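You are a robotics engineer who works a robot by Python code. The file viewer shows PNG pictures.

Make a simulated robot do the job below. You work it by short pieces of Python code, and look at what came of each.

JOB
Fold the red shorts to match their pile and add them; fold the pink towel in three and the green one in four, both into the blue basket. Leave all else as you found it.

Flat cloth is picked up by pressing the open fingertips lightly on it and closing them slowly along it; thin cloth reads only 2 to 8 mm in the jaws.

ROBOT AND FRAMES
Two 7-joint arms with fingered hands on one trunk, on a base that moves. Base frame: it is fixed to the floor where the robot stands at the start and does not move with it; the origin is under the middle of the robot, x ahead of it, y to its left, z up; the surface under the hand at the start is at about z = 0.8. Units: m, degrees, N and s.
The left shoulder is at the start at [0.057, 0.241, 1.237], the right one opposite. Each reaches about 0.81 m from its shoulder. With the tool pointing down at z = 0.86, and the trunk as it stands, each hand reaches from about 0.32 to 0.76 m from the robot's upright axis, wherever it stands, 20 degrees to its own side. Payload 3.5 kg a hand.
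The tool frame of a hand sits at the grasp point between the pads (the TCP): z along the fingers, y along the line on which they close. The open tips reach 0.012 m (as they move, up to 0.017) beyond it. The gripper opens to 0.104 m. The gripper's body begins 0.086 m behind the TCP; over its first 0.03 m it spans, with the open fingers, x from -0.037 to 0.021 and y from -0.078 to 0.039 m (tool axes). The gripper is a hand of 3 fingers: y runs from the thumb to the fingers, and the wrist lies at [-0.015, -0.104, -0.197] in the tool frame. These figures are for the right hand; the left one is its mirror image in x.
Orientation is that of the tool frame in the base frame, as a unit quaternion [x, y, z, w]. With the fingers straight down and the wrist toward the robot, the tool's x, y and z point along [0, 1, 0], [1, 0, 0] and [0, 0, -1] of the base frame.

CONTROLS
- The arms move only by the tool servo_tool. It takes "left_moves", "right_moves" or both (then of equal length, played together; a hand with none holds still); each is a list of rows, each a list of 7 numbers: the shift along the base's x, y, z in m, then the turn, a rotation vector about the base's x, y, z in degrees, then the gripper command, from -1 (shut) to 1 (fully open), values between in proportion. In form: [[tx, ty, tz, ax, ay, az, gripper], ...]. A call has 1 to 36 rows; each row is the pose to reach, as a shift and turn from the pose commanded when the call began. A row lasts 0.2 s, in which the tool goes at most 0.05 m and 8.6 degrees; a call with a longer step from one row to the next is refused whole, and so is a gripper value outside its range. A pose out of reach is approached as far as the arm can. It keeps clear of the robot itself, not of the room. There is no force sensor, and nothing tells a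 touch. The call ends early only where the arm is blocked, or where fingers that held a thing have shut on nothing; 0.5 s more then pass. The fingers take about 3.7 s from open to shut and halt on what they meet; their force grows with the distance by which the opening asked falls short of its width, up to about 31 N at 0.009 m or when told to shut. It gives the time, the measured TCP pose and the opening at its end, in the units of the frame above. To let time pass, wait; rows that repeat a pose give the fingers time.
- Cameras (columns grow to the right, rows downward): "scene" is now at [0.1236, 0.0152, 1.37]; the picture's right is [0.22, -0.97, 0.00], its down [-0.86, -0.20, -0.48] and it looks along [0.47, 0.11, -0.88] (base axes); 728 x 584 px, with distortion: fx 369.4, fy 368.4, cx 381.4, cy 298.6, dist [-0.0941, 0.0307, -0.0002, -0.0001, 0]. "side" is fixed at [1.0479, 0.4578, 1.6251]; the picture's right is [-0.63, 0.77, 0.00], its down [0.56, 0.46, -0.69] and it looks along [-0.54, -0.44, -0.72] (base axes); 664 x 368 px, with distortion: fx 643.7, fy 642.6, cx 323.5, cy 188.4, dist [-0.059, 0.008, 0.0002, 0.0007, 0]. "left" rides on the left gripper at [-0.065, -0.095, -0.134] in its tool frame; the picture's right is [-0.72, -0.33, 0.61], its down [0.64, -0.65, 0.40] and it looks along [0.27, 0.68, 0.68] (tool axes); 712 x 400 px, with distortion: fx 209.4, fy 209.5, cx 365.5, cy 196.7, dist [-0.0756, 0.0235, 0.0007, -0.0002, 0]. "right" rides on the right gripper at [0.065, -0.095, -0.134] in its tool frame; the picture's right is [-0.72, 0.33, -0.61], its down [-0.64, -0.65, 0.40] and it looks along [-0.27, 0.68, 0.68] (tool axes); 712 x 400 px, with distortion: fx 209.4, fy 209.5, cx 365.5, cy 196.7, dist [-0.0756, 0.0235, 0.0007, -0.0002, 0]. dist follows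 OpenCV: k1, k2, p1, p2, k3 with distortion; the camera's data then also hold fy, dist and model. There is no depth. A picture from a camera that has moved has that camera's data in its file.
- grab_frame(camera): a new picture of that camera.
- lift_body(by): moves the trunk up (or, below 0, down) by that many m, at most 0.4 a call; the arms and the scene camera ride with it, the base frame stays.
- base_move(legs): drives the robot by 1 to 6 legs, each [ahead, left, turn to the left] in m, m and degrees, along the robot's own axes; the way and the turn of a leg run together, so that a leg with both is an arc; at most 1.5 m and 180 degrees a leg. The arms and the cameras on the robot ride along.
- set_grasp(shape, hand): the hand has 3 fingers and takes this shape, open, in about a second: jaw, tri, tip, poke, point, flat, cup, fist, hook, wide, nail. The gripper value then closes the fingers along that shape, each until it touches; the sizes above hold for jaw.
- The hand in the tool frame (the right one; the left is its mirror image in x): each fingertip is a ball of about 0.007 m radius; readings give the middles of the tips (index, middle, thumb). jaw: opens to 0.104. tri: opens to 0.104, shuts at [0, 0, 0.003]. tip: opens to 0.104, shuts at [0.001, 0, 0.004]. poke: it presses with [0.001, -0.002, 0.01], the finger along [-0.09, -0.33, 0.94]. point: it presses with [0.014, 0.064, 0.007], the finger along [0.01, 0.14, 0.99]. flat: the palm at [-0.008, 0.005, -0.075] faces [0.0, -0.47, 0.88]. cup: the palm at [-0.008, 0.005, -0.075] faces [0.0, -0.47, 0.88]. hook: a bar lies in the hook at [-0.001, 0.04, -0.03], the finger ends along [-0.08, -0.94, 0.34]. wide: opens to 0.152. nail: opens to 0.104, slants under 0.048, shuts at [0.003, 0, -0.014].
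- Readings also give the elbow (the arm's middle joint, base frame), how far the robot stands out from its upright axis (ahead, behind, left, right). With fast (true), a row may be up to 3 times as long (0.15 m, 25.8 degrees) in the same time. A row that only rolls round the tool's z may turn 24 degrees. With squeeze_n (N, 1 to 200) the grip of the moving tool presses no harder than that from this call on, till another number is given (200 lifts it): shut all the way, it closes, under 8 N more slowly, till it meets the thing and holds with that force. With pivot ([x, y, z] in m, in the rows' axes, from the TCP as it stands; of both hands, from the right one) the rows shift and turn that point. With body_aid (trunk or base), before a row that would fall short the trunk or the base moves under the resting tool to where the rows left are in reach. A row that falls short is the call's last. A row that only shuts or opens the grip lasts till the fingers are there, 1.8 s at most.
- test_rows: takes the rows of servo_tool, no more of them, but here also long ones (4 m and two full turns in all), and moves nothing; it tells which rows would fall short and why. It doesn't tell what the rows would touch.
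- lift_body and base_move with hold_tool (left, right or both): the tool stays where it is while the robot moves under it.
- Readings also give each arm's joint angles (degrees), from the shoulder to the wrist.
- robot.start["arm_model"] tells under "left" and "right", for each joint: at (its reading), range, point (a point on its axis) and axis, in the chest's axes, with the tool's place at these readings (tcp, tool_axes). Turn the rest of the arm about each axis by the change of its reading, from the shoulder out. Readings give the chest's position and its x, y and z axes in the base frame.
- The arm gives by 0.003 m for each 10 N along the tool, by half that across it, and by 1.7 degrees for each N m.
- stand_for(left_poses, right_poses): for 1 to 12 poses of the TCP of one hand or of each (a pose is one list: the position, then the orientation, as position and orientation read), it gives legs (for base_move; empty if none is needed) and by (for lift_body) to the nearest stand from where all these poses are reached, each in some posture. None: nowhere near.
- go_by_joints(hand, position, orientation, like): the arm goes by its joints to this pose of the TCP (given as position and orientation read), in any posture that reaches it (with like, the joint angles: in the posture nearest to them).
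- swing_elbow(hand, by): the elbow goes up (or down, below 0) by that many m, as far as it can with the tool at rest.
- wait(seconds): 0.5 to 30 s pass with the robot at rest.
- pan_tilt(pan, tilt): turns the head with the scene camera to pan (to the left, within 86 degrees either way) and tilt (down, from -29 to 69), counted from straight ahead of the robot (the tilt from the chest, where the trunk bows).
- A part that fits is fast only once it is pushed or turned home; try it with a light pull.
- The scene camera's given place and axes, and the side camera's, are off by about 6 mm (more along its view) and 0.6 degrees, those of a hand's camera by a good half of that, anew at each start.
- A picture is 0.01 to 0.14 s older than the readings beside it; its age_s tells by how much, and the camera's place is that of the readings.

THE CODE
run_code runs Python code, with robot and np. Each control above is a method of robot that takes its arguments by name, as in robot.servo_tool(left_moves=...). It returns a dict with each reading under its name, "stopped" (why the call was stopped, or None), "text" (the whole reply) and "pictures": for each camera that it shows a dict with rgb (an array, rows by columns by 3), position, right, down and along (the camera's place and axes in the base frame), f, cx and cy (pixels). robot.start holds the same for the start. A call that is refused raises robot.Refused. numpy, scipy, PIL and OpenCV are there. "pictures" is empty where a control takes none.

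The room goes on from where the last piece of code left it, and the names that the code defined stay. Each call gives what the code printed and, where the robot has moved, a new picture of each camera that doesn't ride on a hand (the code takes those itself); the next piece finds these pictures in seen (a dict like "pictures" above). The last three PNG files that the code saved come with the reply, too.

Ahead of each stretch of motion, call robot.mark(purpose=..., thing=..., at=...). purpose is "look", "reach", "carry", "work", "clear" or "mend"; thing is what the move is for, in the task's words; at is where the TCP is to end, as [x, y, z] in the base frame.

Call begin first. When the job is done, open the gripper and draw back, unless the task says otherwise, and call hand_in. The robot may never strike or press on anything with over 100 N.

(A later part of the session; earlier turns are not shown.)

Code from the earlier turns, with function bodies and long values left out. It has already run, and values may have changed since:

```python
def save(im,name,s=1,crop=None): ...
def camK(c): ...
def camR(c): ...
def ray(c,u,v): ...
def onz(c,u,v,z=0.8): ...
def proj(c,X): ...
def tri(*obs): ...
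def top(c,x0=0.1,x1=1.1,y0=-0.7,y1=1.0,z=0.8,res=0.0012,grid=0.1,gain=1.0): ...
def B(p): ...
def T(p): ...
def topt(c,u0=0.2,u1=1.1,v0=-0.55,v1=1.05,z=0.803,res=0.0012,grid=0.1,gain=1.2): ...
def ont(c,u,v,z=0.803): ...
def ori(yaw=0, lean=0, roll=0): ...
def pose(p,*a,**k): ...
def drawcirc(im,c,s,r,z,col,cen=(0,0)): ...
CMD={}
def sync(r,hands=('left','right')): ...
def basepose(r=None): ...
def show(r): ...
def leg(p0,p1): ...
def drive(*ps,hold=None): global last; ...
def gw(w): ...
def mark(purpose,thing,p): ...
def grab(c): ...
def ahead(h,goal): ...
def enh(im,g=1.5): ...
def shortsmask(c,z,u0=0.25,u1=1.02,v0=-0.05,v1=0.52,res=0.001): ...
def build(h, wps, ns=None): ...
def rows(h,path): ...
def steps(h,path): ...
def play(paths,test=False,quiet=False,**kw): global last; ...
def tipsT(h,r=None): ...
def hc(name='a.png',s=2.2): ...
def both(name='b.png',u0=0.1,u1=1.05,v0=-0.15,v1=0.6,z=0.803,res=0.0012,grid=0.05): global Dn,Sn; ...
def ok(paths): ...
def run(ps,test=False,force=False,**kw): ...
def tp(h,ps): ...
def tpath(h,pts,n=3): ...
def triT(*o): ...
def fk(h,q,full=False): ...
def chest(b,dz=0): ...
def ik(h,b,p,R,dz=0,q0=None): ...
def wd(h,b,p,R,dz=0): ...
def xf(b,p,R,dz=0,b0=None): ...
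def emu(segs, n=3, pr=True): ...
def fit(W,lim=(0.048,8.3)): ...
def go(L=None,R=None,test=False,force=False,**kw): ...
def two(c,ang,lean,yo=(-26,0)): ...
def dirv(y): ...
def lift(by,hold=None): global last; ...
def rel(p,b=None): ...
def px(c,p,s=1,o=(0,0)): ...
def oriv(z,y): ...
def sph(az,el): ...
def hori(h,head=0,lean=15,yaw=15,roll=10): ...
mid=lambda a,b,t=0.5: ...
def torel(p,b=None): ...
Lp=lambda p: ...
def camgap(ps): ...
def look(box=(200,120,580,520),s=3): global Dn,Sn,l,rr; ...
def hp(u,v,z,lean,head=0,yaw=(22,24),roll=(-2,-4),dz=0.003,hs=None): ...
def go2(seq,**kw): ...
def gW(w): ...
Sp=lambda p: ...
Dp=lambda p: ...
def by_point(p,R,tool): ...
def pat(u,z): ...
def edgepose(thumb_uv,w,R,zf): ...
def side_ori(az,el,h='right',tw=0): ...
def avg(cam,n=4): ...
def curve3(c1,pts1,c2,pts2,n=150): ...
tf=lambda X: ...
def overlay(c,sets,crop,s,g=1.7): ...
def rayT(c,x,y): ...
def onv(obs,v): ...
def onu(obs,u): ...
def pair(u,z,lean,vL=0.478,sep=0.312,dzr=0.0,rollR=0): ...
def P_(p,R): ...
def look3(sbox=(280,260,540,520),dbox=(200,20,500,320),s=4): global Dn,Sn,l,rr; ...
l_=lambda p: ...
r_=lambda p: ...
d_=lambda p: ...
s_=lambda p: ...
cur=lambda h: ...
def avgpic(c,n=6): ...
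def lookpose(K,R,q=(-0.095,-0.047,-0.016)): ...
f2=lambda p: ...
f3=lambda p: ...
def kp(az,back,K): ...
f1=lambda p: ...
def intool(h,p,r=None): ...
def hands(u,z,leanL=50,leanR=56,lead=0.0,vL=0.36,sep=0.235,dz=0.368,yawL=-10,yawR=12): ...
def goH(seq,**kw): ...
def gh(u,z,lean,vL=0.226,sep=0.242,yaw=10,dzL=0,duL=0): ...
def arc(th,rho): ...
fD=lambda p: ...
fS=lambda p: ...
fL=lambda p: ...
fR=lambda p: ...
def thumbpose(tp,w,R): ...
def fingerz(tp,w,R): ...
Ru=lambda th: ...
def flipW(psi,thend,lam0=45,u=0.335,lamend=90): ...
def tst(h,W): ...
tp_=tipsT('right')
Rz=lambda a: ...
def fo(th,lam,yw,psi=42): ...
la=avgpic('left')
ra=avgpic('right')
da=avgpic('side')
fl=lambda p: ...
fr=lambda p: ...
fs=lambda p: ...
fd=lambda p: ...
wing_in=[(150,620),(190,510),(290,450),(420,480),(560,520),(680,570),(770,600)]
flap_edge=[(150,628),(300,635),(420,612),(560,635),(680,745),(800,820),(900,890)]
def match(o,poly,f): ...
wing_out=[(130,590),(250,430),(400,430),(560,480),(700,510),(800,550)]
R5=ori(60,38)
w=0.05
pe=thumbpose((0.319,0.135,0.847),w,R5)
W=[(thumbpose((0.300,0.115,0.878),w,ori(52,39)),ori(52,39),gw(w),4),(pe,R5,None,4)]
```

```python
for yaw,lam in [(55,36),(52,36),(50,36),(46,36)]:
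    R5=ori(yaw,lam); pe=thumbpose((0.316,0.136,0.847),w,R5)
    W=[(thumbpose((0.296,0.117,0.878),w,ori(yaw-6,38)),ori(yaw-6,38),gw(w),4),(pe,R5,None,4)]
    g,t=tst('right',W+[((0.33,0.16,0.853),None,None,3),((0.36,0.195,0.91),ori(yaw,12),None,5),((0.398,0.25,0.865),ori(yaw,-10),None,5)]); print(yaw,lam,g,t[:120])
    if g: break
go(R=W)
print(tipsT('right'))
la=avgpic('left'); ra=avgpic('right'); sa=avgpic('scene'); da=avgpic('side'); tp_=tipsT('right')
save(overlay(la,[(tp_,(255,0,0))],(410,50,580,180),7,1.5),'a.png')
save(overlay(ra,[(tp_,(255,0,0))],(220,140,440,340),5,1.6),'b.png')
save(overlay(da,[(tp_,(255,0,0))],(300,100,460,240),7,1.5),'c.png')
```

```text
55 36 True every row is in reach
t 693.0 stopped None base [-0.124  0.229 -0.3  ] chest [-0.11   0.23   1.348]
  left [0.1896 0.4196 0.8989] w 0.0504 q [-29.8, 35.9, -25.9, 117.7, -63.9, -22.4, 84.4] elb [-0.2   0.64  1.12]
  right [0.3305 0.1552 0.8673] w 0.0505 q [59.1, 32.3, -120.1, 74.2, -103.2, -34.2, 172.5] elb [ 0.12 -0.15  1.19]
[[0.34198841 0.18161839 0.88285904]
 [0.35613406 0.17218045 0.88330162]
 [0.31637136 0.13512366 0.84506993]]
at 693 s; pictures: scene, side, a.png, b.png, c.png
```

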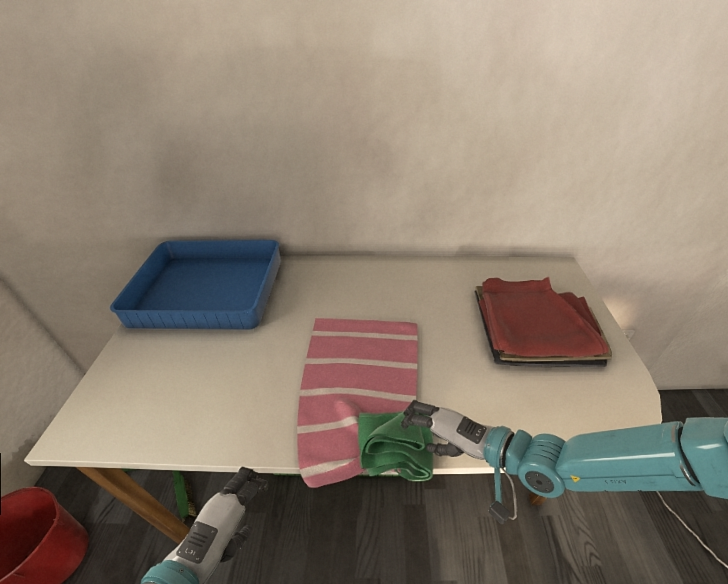

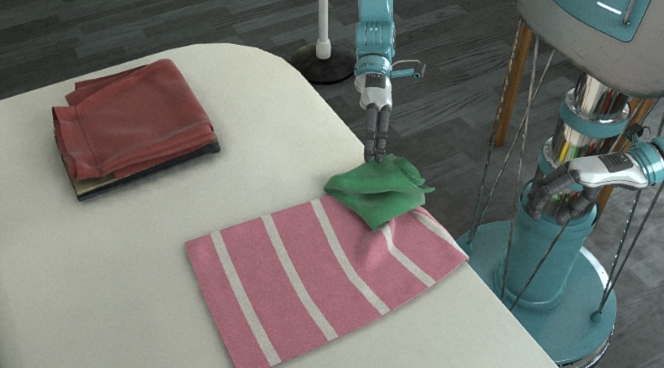

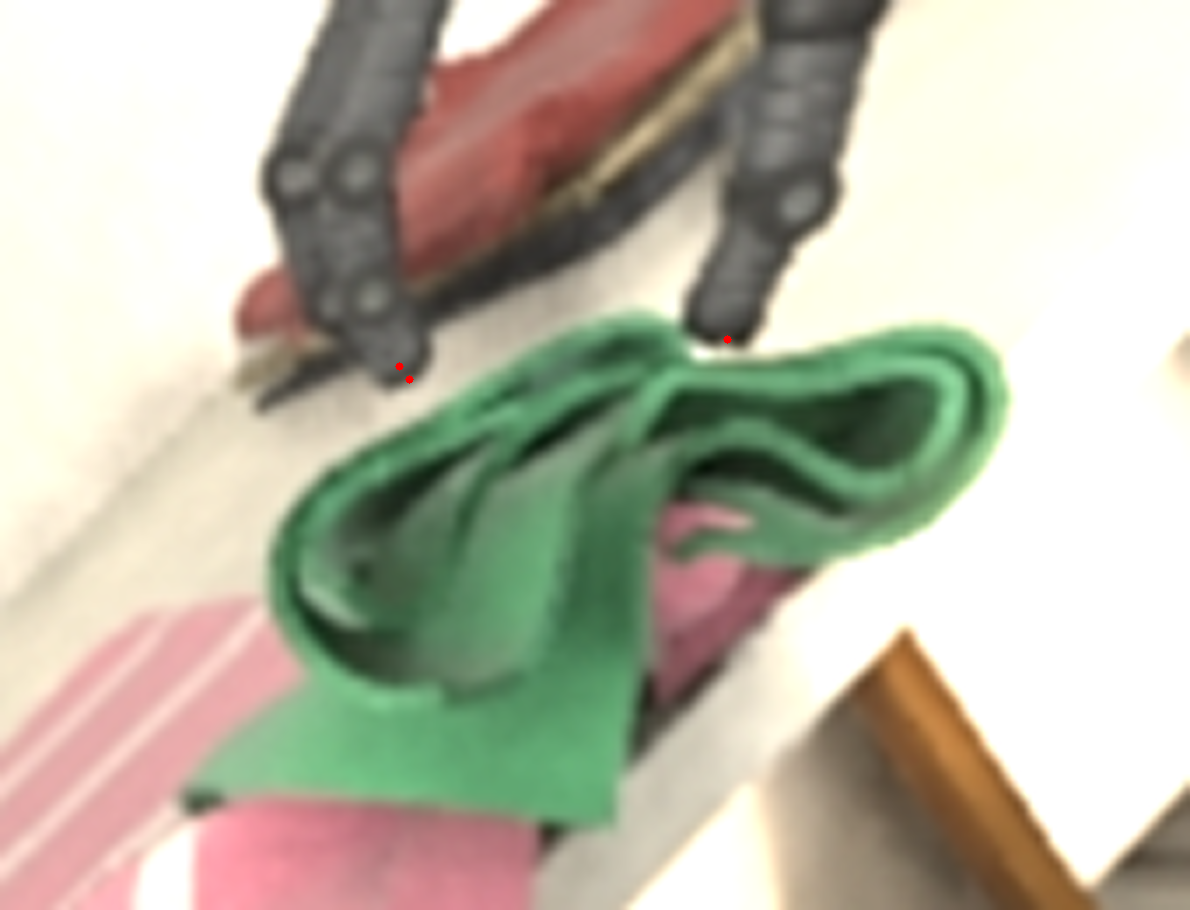

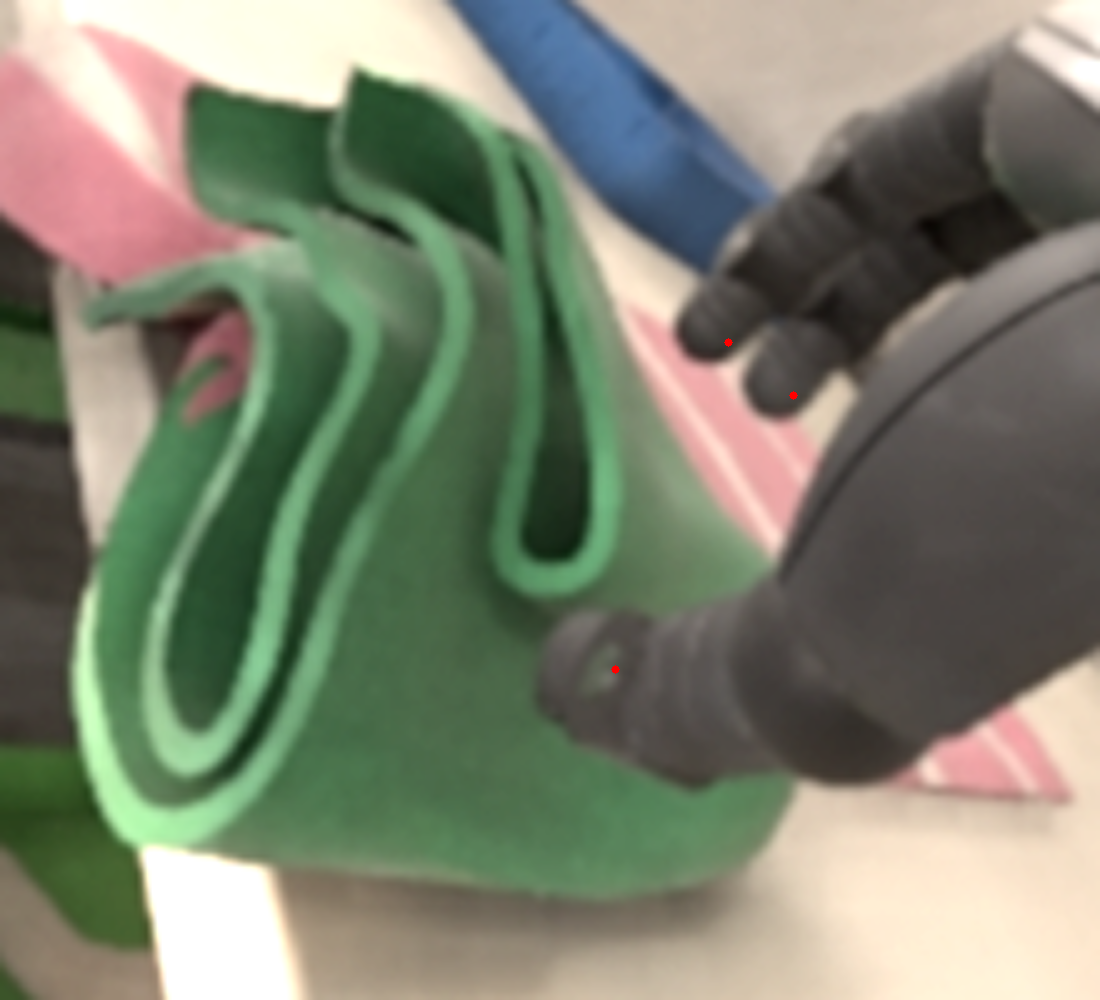

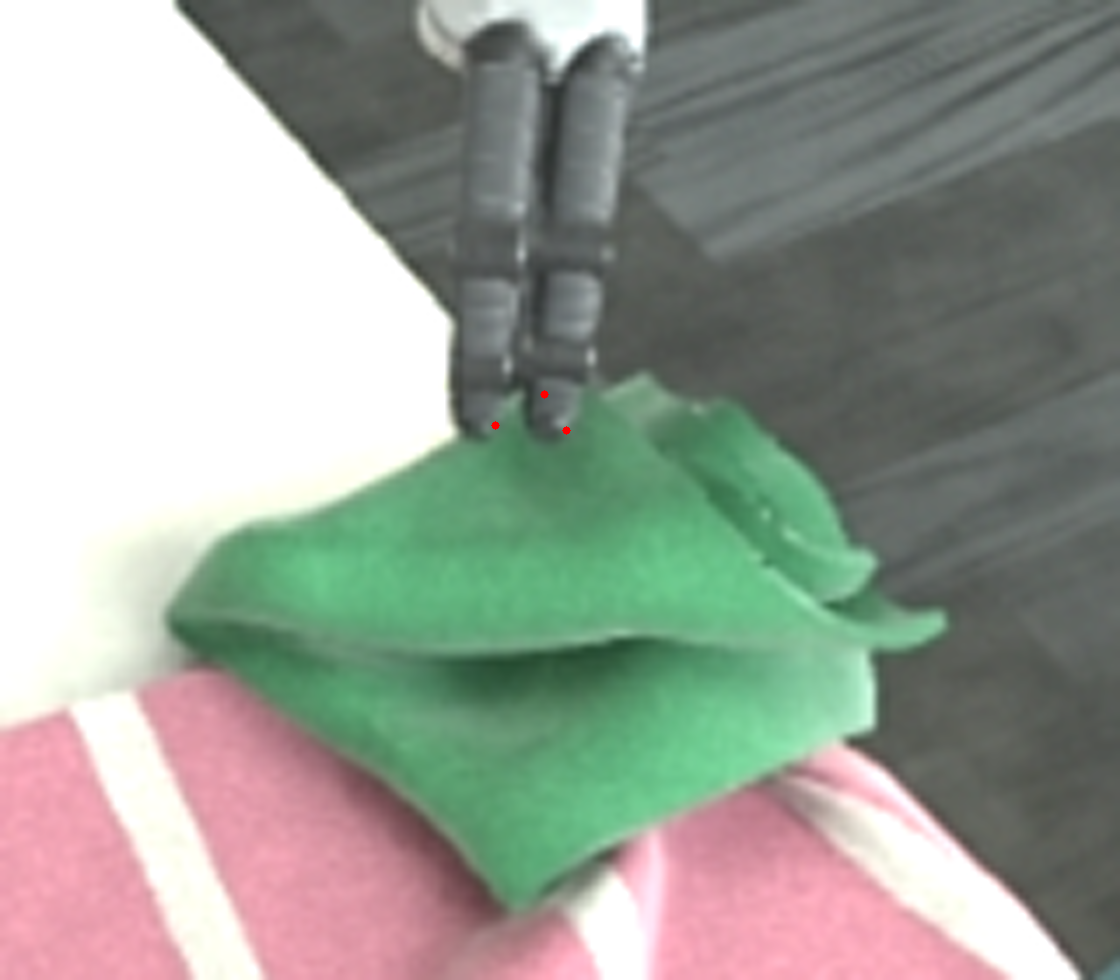

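```python
R6=ori(53,33)
pe=thumbpose((0.328,0.156,0.840),0.004,R6)
mark('reach','green towel',pe)
go(R=[(thumbpose((0.320,0.141,0.837),0.043,R6),R6,gw(0.043),3),(pe,None,gw(0.004),9),(None,None,-1,2)])
print(tipsT('right'))
def pics3(lb=(410,50,580,180),rb=(220,140,440,340),db=(300,100,460,240),h='right'):
    global la,ra,sa,da
    la=avgpic('left'); ra=avgpic('right'); sa=avgpic('scene'); da=avgpic('side'); tp_=tipsT(h)
    save(overlay(la,[(tp_,(255,0,0))],lb,int(1150/(lb[2]-lb[0])),1.4),'a.png')
    save(overlay(ra,[(tp_,(255,0,0))],rb,int(1150/(rb[2]-rb[0])),1.5),'b.png')
    save(overlay(da,[(tp_,(255,0,0))],db,int(1150/(db[2]-db[0])),1.5),'c.png')
pics3()
```

```text
t 696.7 stopped None base [-0.124  0.229 -0.3  ] chest [-0.109  0.23   1.348]
  left [0.1896 0.4199 0.8989] w 0.0504 q [-29.9, 35.9, -25.9, 117.7, -63.9, -22.4, 84.4] elb [-0.2   0.64  1.12]
  right [0.3317 0.1613 0.8466] w 0.0059 q [56.5, 29.9, -118.0, 71.3, -99.6, -31.2, 169.1] elb [ 0.12 -0.14  1.18]
[[0.33066896 0.17215342 0.84897792]
 [0.346307   0.16282419 0.84925542]
 [0.32931948 0.15775358 0.8425761 ]]
at 697 s; pictures: scene, side, a.png, b.png, c.png
```

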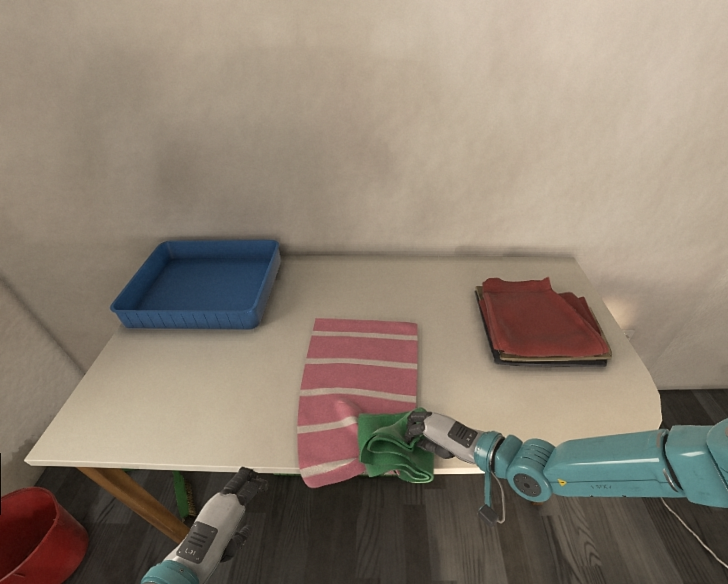

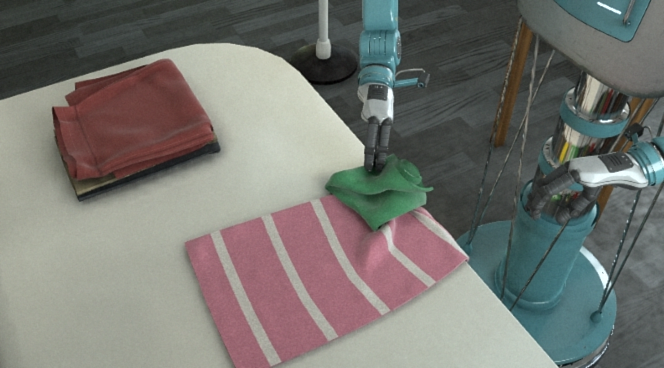

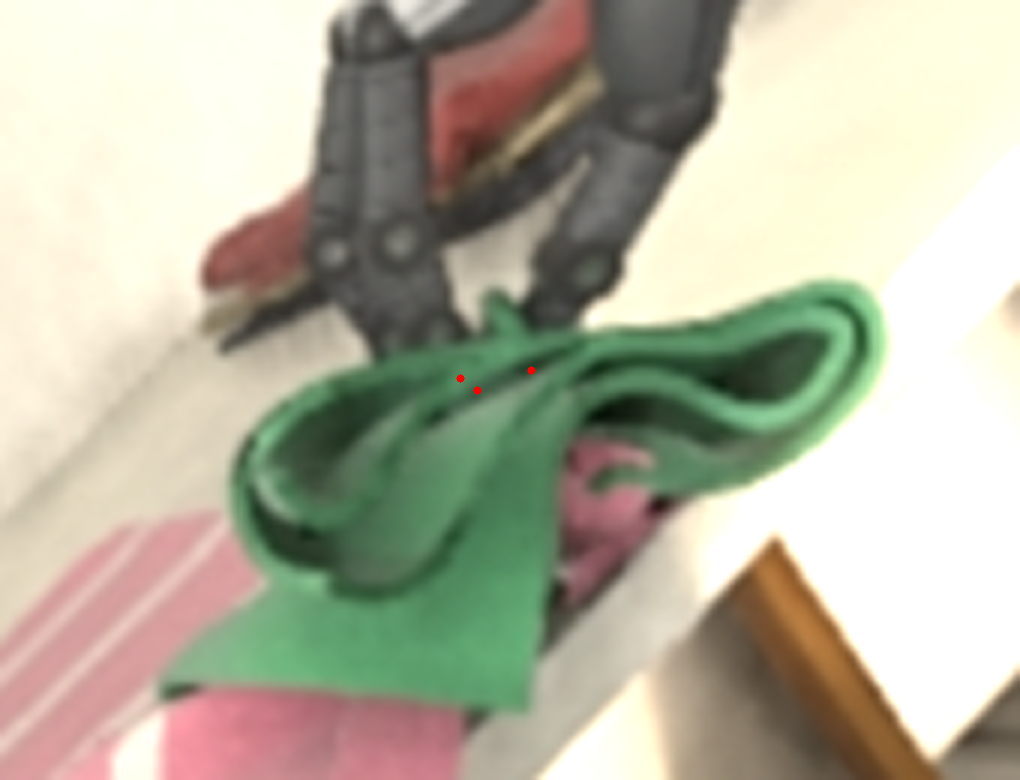

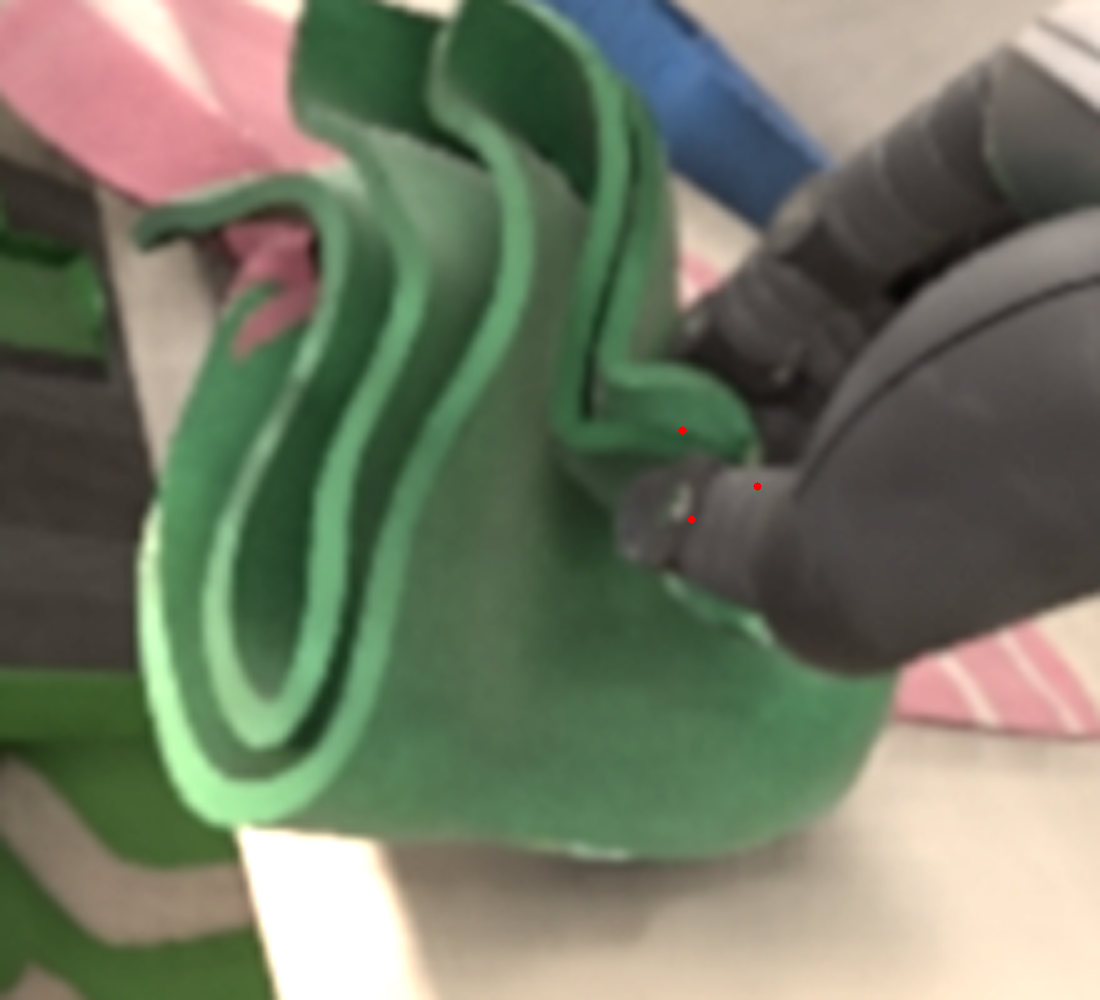

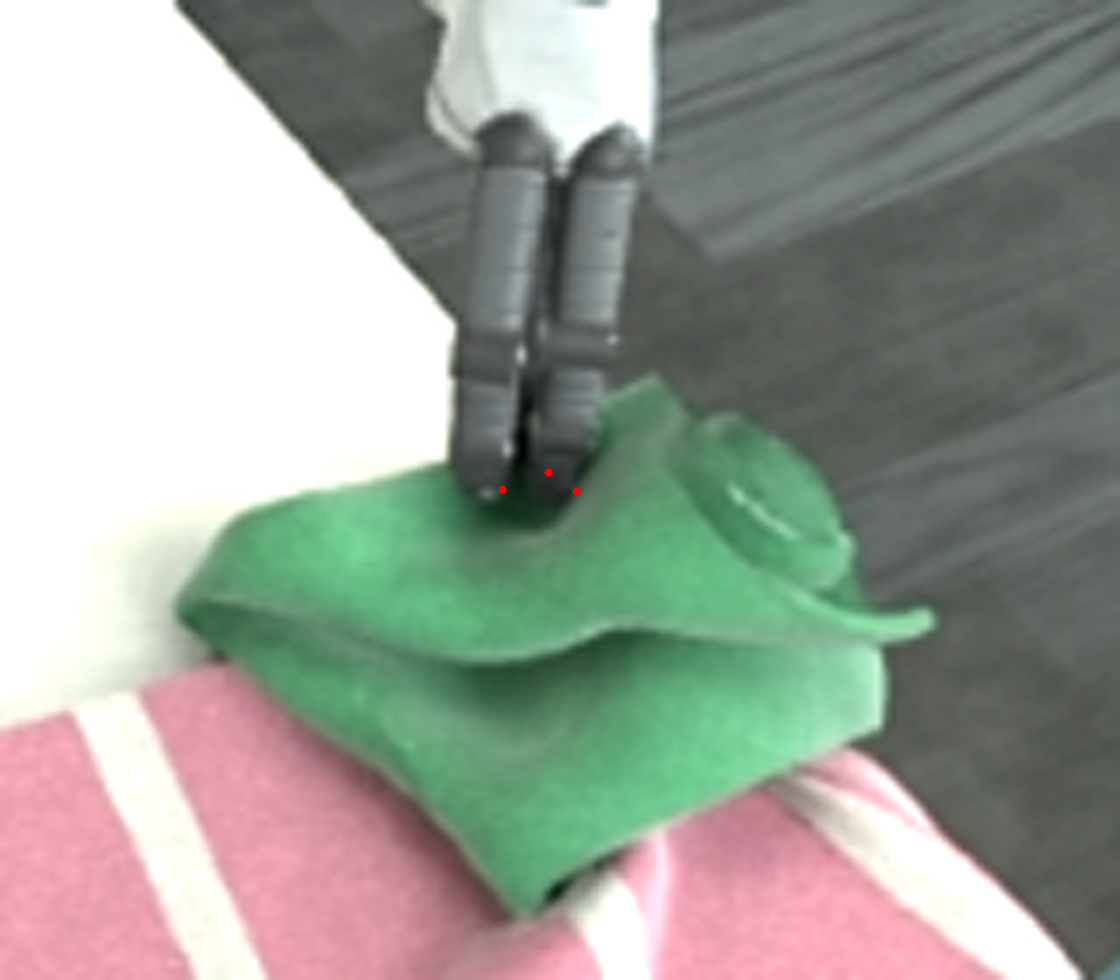

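```python
mark('work','green towel',(0.388,0.247,0.864))
W=[((0.339,0.171,0.886),ori(53,25),None,3),((0.362,0.204,0.906),ori(53,8),None,4),((0.383,0.237,0.886),ori(54,-5),None,3),((0.389,0.247,0.864),ori(55,-10),None,3)]
go(R=W)
pics3(lb=(380,50,580,200),rb=(160,120,440,380),db=(300,110,460,250))
```

```text
Traceback (most recent call last):
  File "code225", line 3, in <module>
    go(R=W)
    ~~^^^^^
  File "code22", line 16, in go
    return run(ps,test,force,**kw)
  File "code12", line 18, in run
    if not good and not force: raise RuntimeError(t)
                               ^^^^^^^^^^^^^^^^^^^^^
RuntimeError: right hand would fall short: row 9 (row 9: joint 3 at its end (1 is at the shoulder); short by 0.005 m and 1.0 degrees; another posture of the arm reaches the last pose; with body_aid the robot looks for a place from which the rows are in reach)
at 697 s; pictures: scene, side
```

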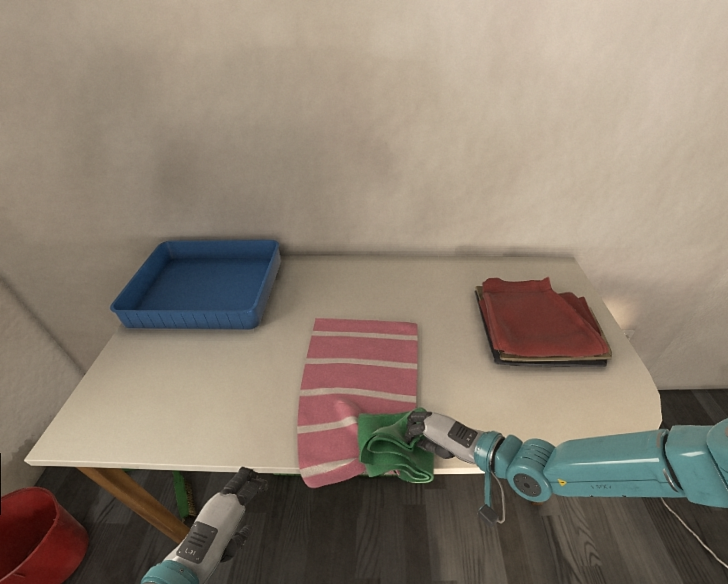

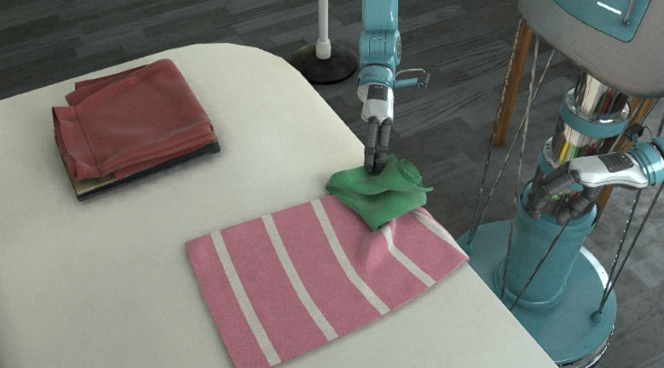

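```python
for yw,le in [(48,-10),(44,-10),(48,-4),(40,-8),(45,3)]:
    W=[((0.339,0.171,0.886),ori(51,25),None,3),((0.362,0.204,0.906),ori(yw,10),None,4),((0.383,0.237,0.886),ori(yw,le+5),None,3),((0.389,0.247,0.864),ori(yw,le),None,3)]
    g,t=tst('right',W); print(yw,le,g,t[:120])
    if g: break
go(R=W)
pics3(lb=(380,50,580,200),rb=(160,120,440,380),db=(300,110,460,250))
```

```text
48 -10 False right hand would fall short: row 10 (row 10: joint 3 at its end (1 is at the shoulder); short by 0.01 m and 4.0 degrees;
44 -10 True every row is in reach
t 700.0 stopped None base [-0.124  0.229 -0.3  ] chest [-0.109  0.23   1.348]
  left [0.1897 0.4198 0.899 ] w 0.0504 q [-29.9, 35.9, -25.9, 117.8, -63.8, -22.5, 84.3] elb [-0.2   0.64  1.12]
  right [0.3885 0.247  0.8642] w 0.0036 q [78.1, -5.6, -135.2, 48.0, 101.6, -21.8, 15.1] elb [0.19 0.04 1.25]
at 700 s; pictures: scene, side, a.png, b.png, c.png
```

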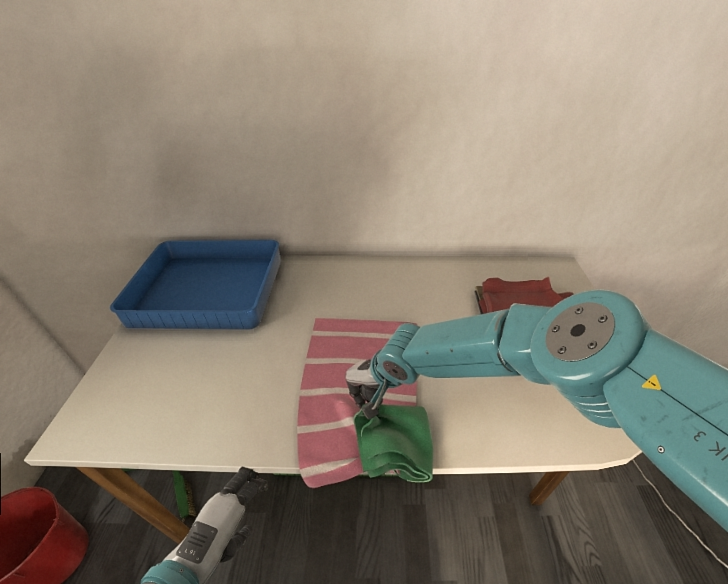

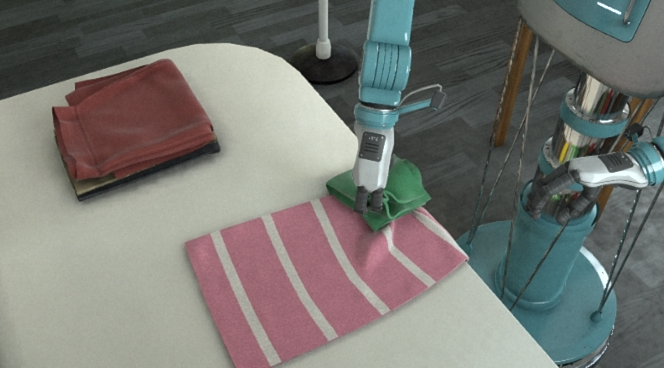

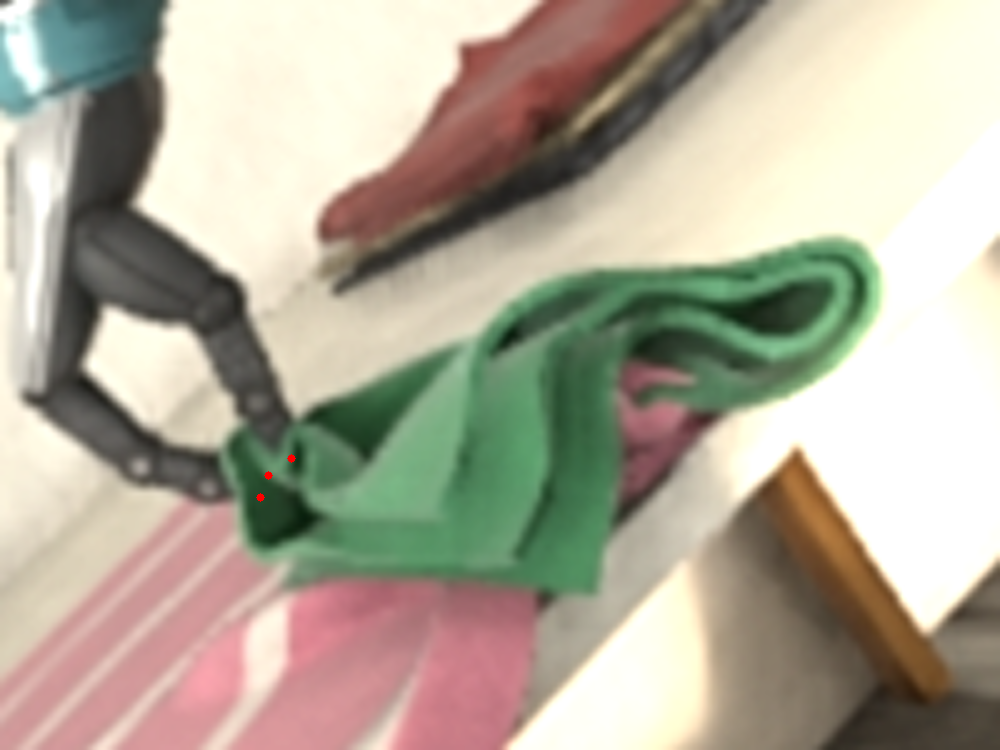

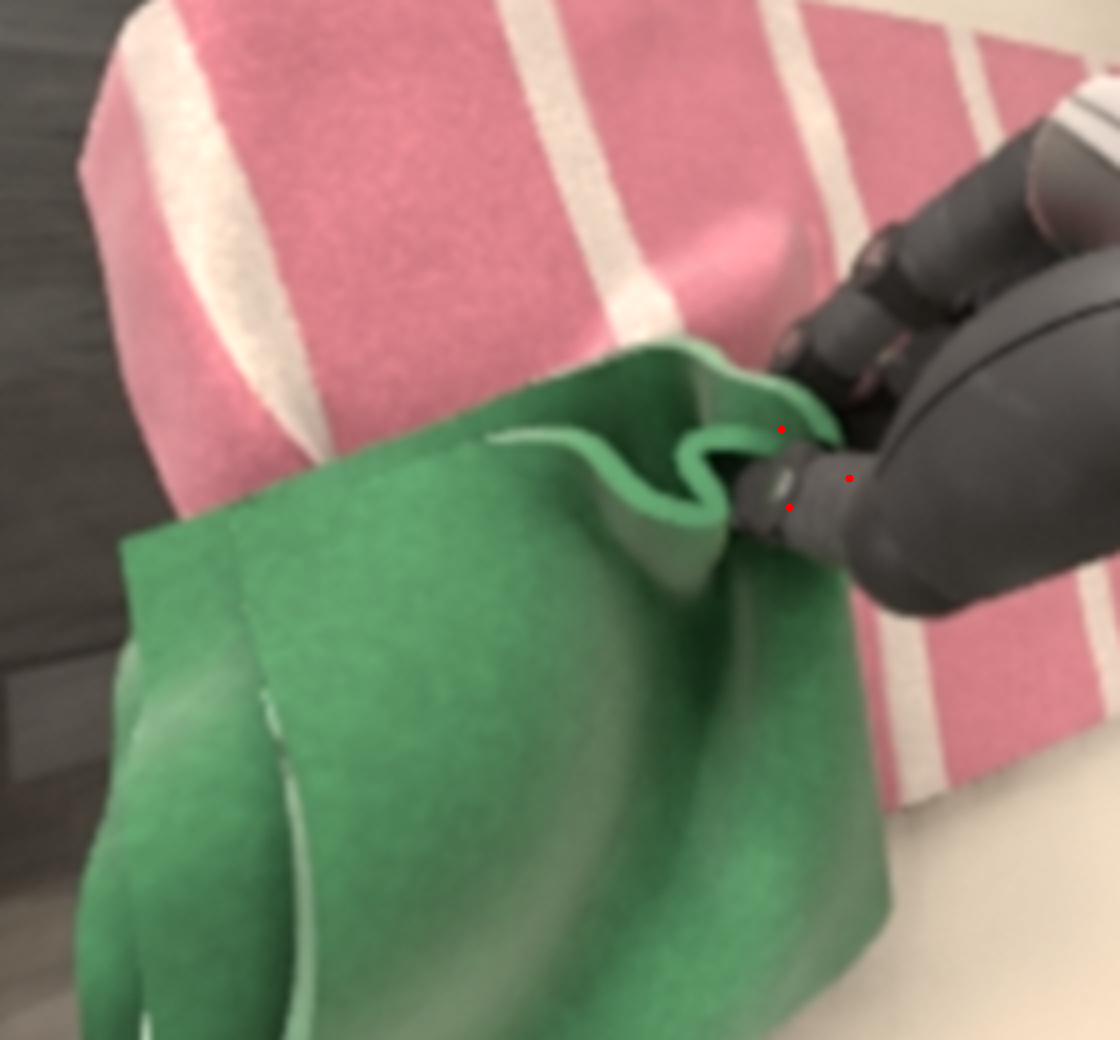

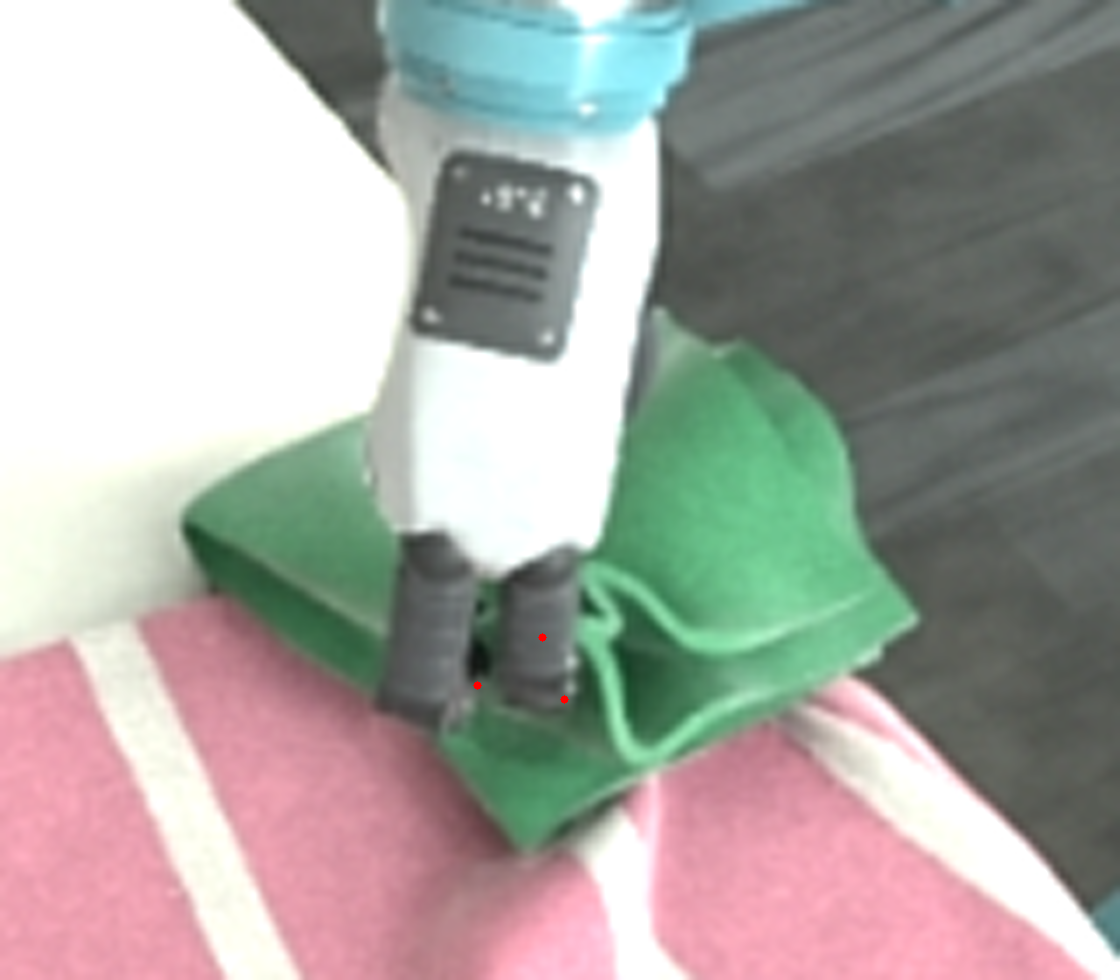

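```python
W=[((0.402,0.256,0.866),None,gw(0.032),5),((0.402,0.256,0.915),ori(42,-2),None,3),((0.33,0.20,0.95),ori(35,25),gw(0.05),5),((0.215,0.15,0.915),ori(15,42),gw(0.06),6)]
if go(R=W,test=True):
    mark('clear','green towel',(0.215,0.15,0.915))
    go(R=W)
    look3(sbox=(270,300,500,510),dbox=(260,80,500,300),s=4.5)
```

```text
{'right': (np.float64(0.0253), np.float64(5.58))} every row is in reach
t 704.5 stopped None base [-0.124  0.229 -0.3  ] chest [-0.109  0.23   1.348]
  left [0.1897 0.4198 0.8988] w 0.0504 q [-29.9, 35.8, -25.9, 117.6, -63.9, -22.3, 84.4] elb [-0.2   0.64  1.12]
  right [0.2147 0.1499 0.9154] w 0.0589 q [19.3, 37.9, -90.4, 109.3, -68.1, -67.2, 105.1] elb [-0.02 -0.17  1.1 ]
at 704 s; pictures: scene, side, b.png, a.png, c.png
```

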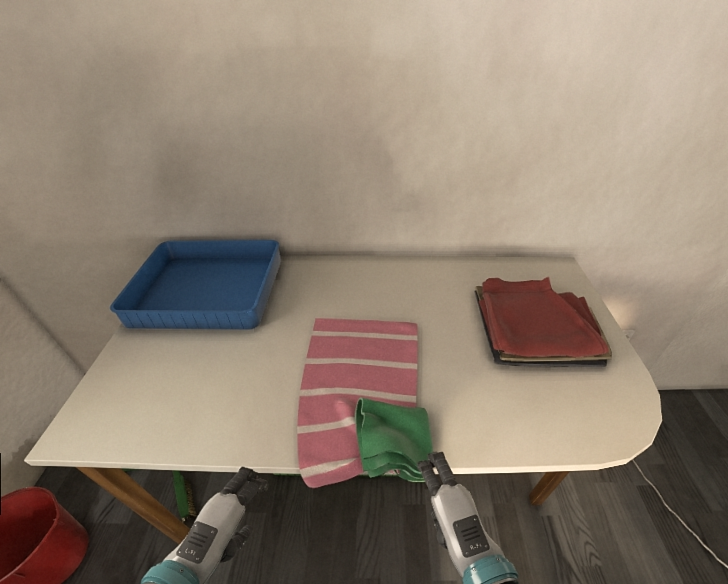

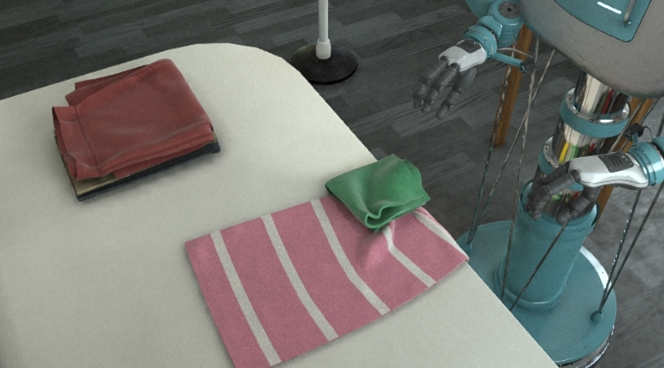

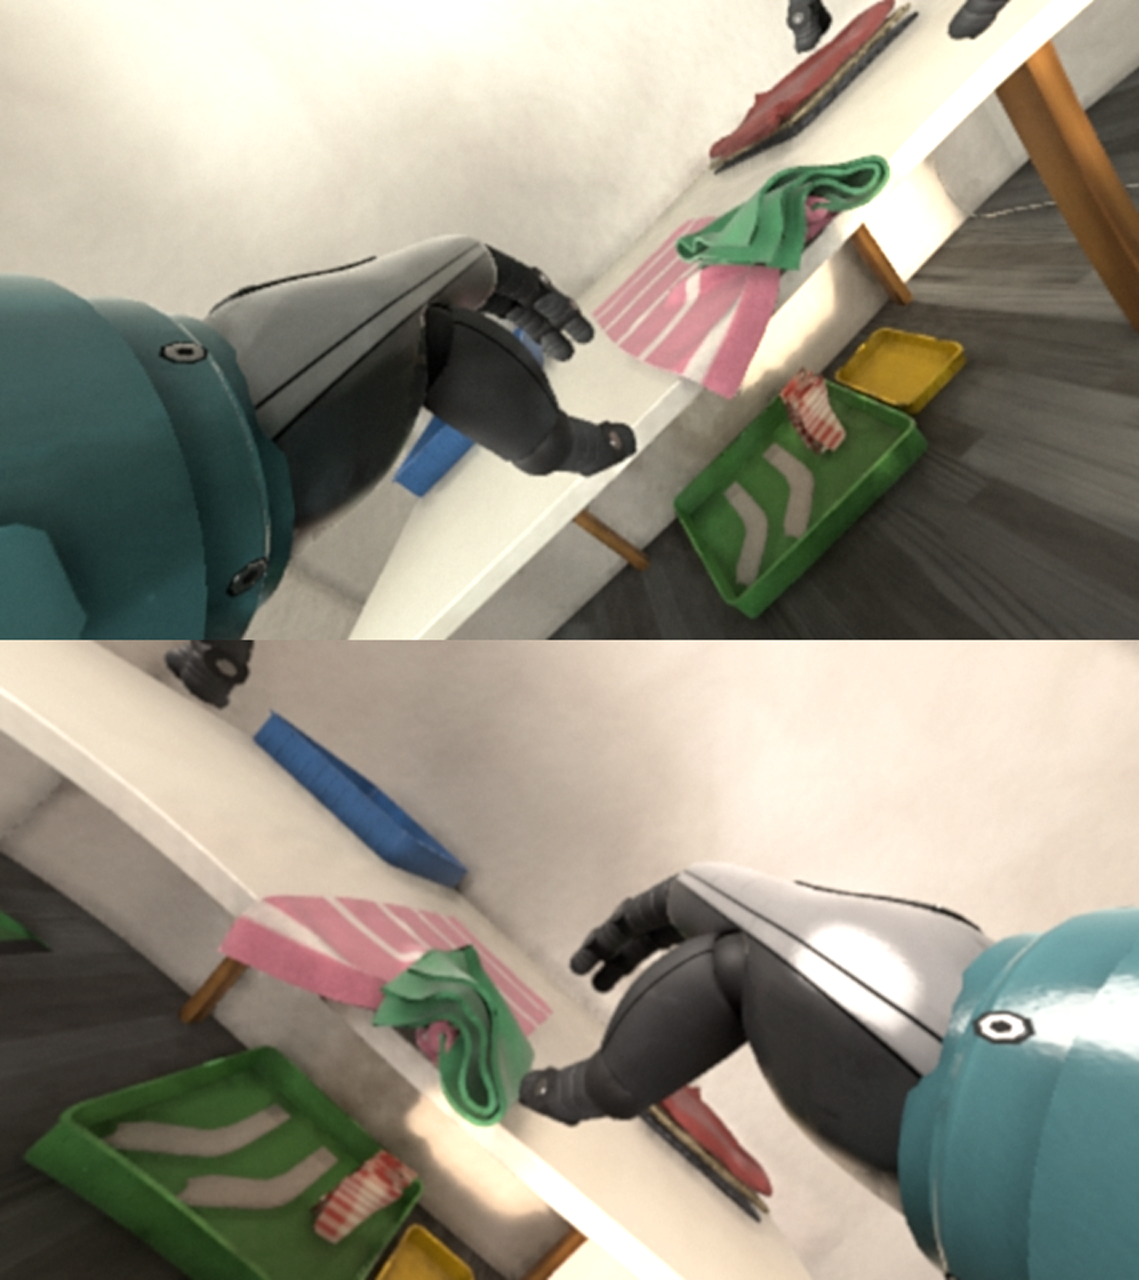

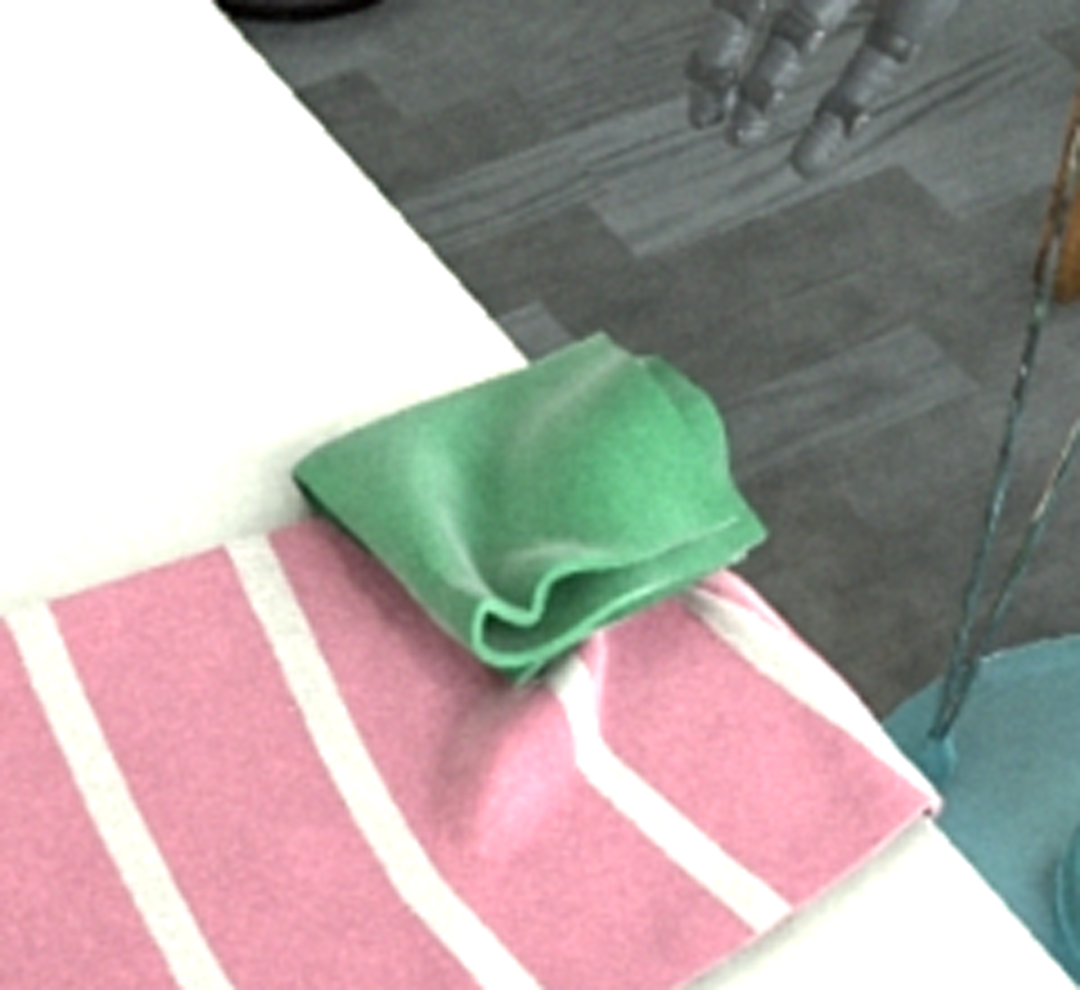

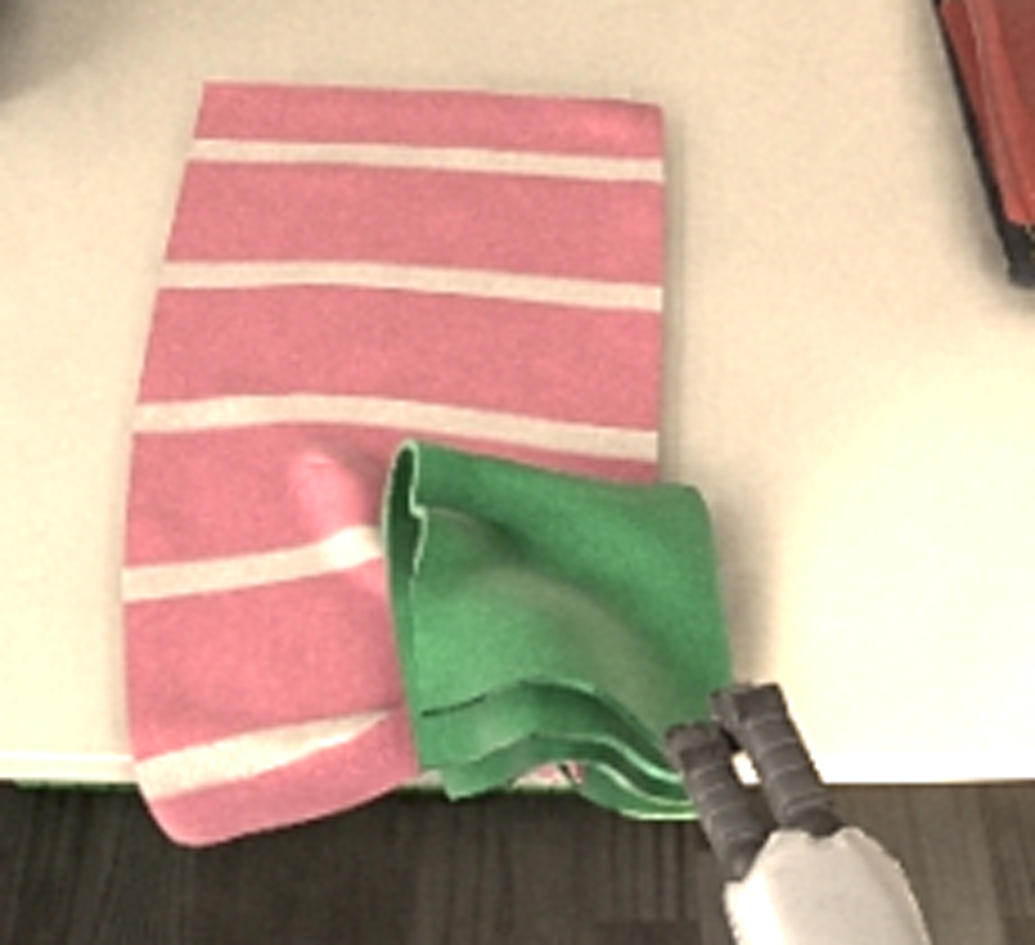

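```python
la=avgpic('left'); ra=avgpic('right'); sa=avgpic('scene'); da=avgpic('side')
save(enh(la['rgb'],1.3),'a.png',7,(405,85,570,255))
save(enh(ra['rgb'],1.5),'b.png',5.5,(125,145,345,315))
save(enh(sa['rgb'],1.7),'c.png',8,(290,385,445,495))
```

```text
at 704 s; pictures: a.png, b.png, c.png
```

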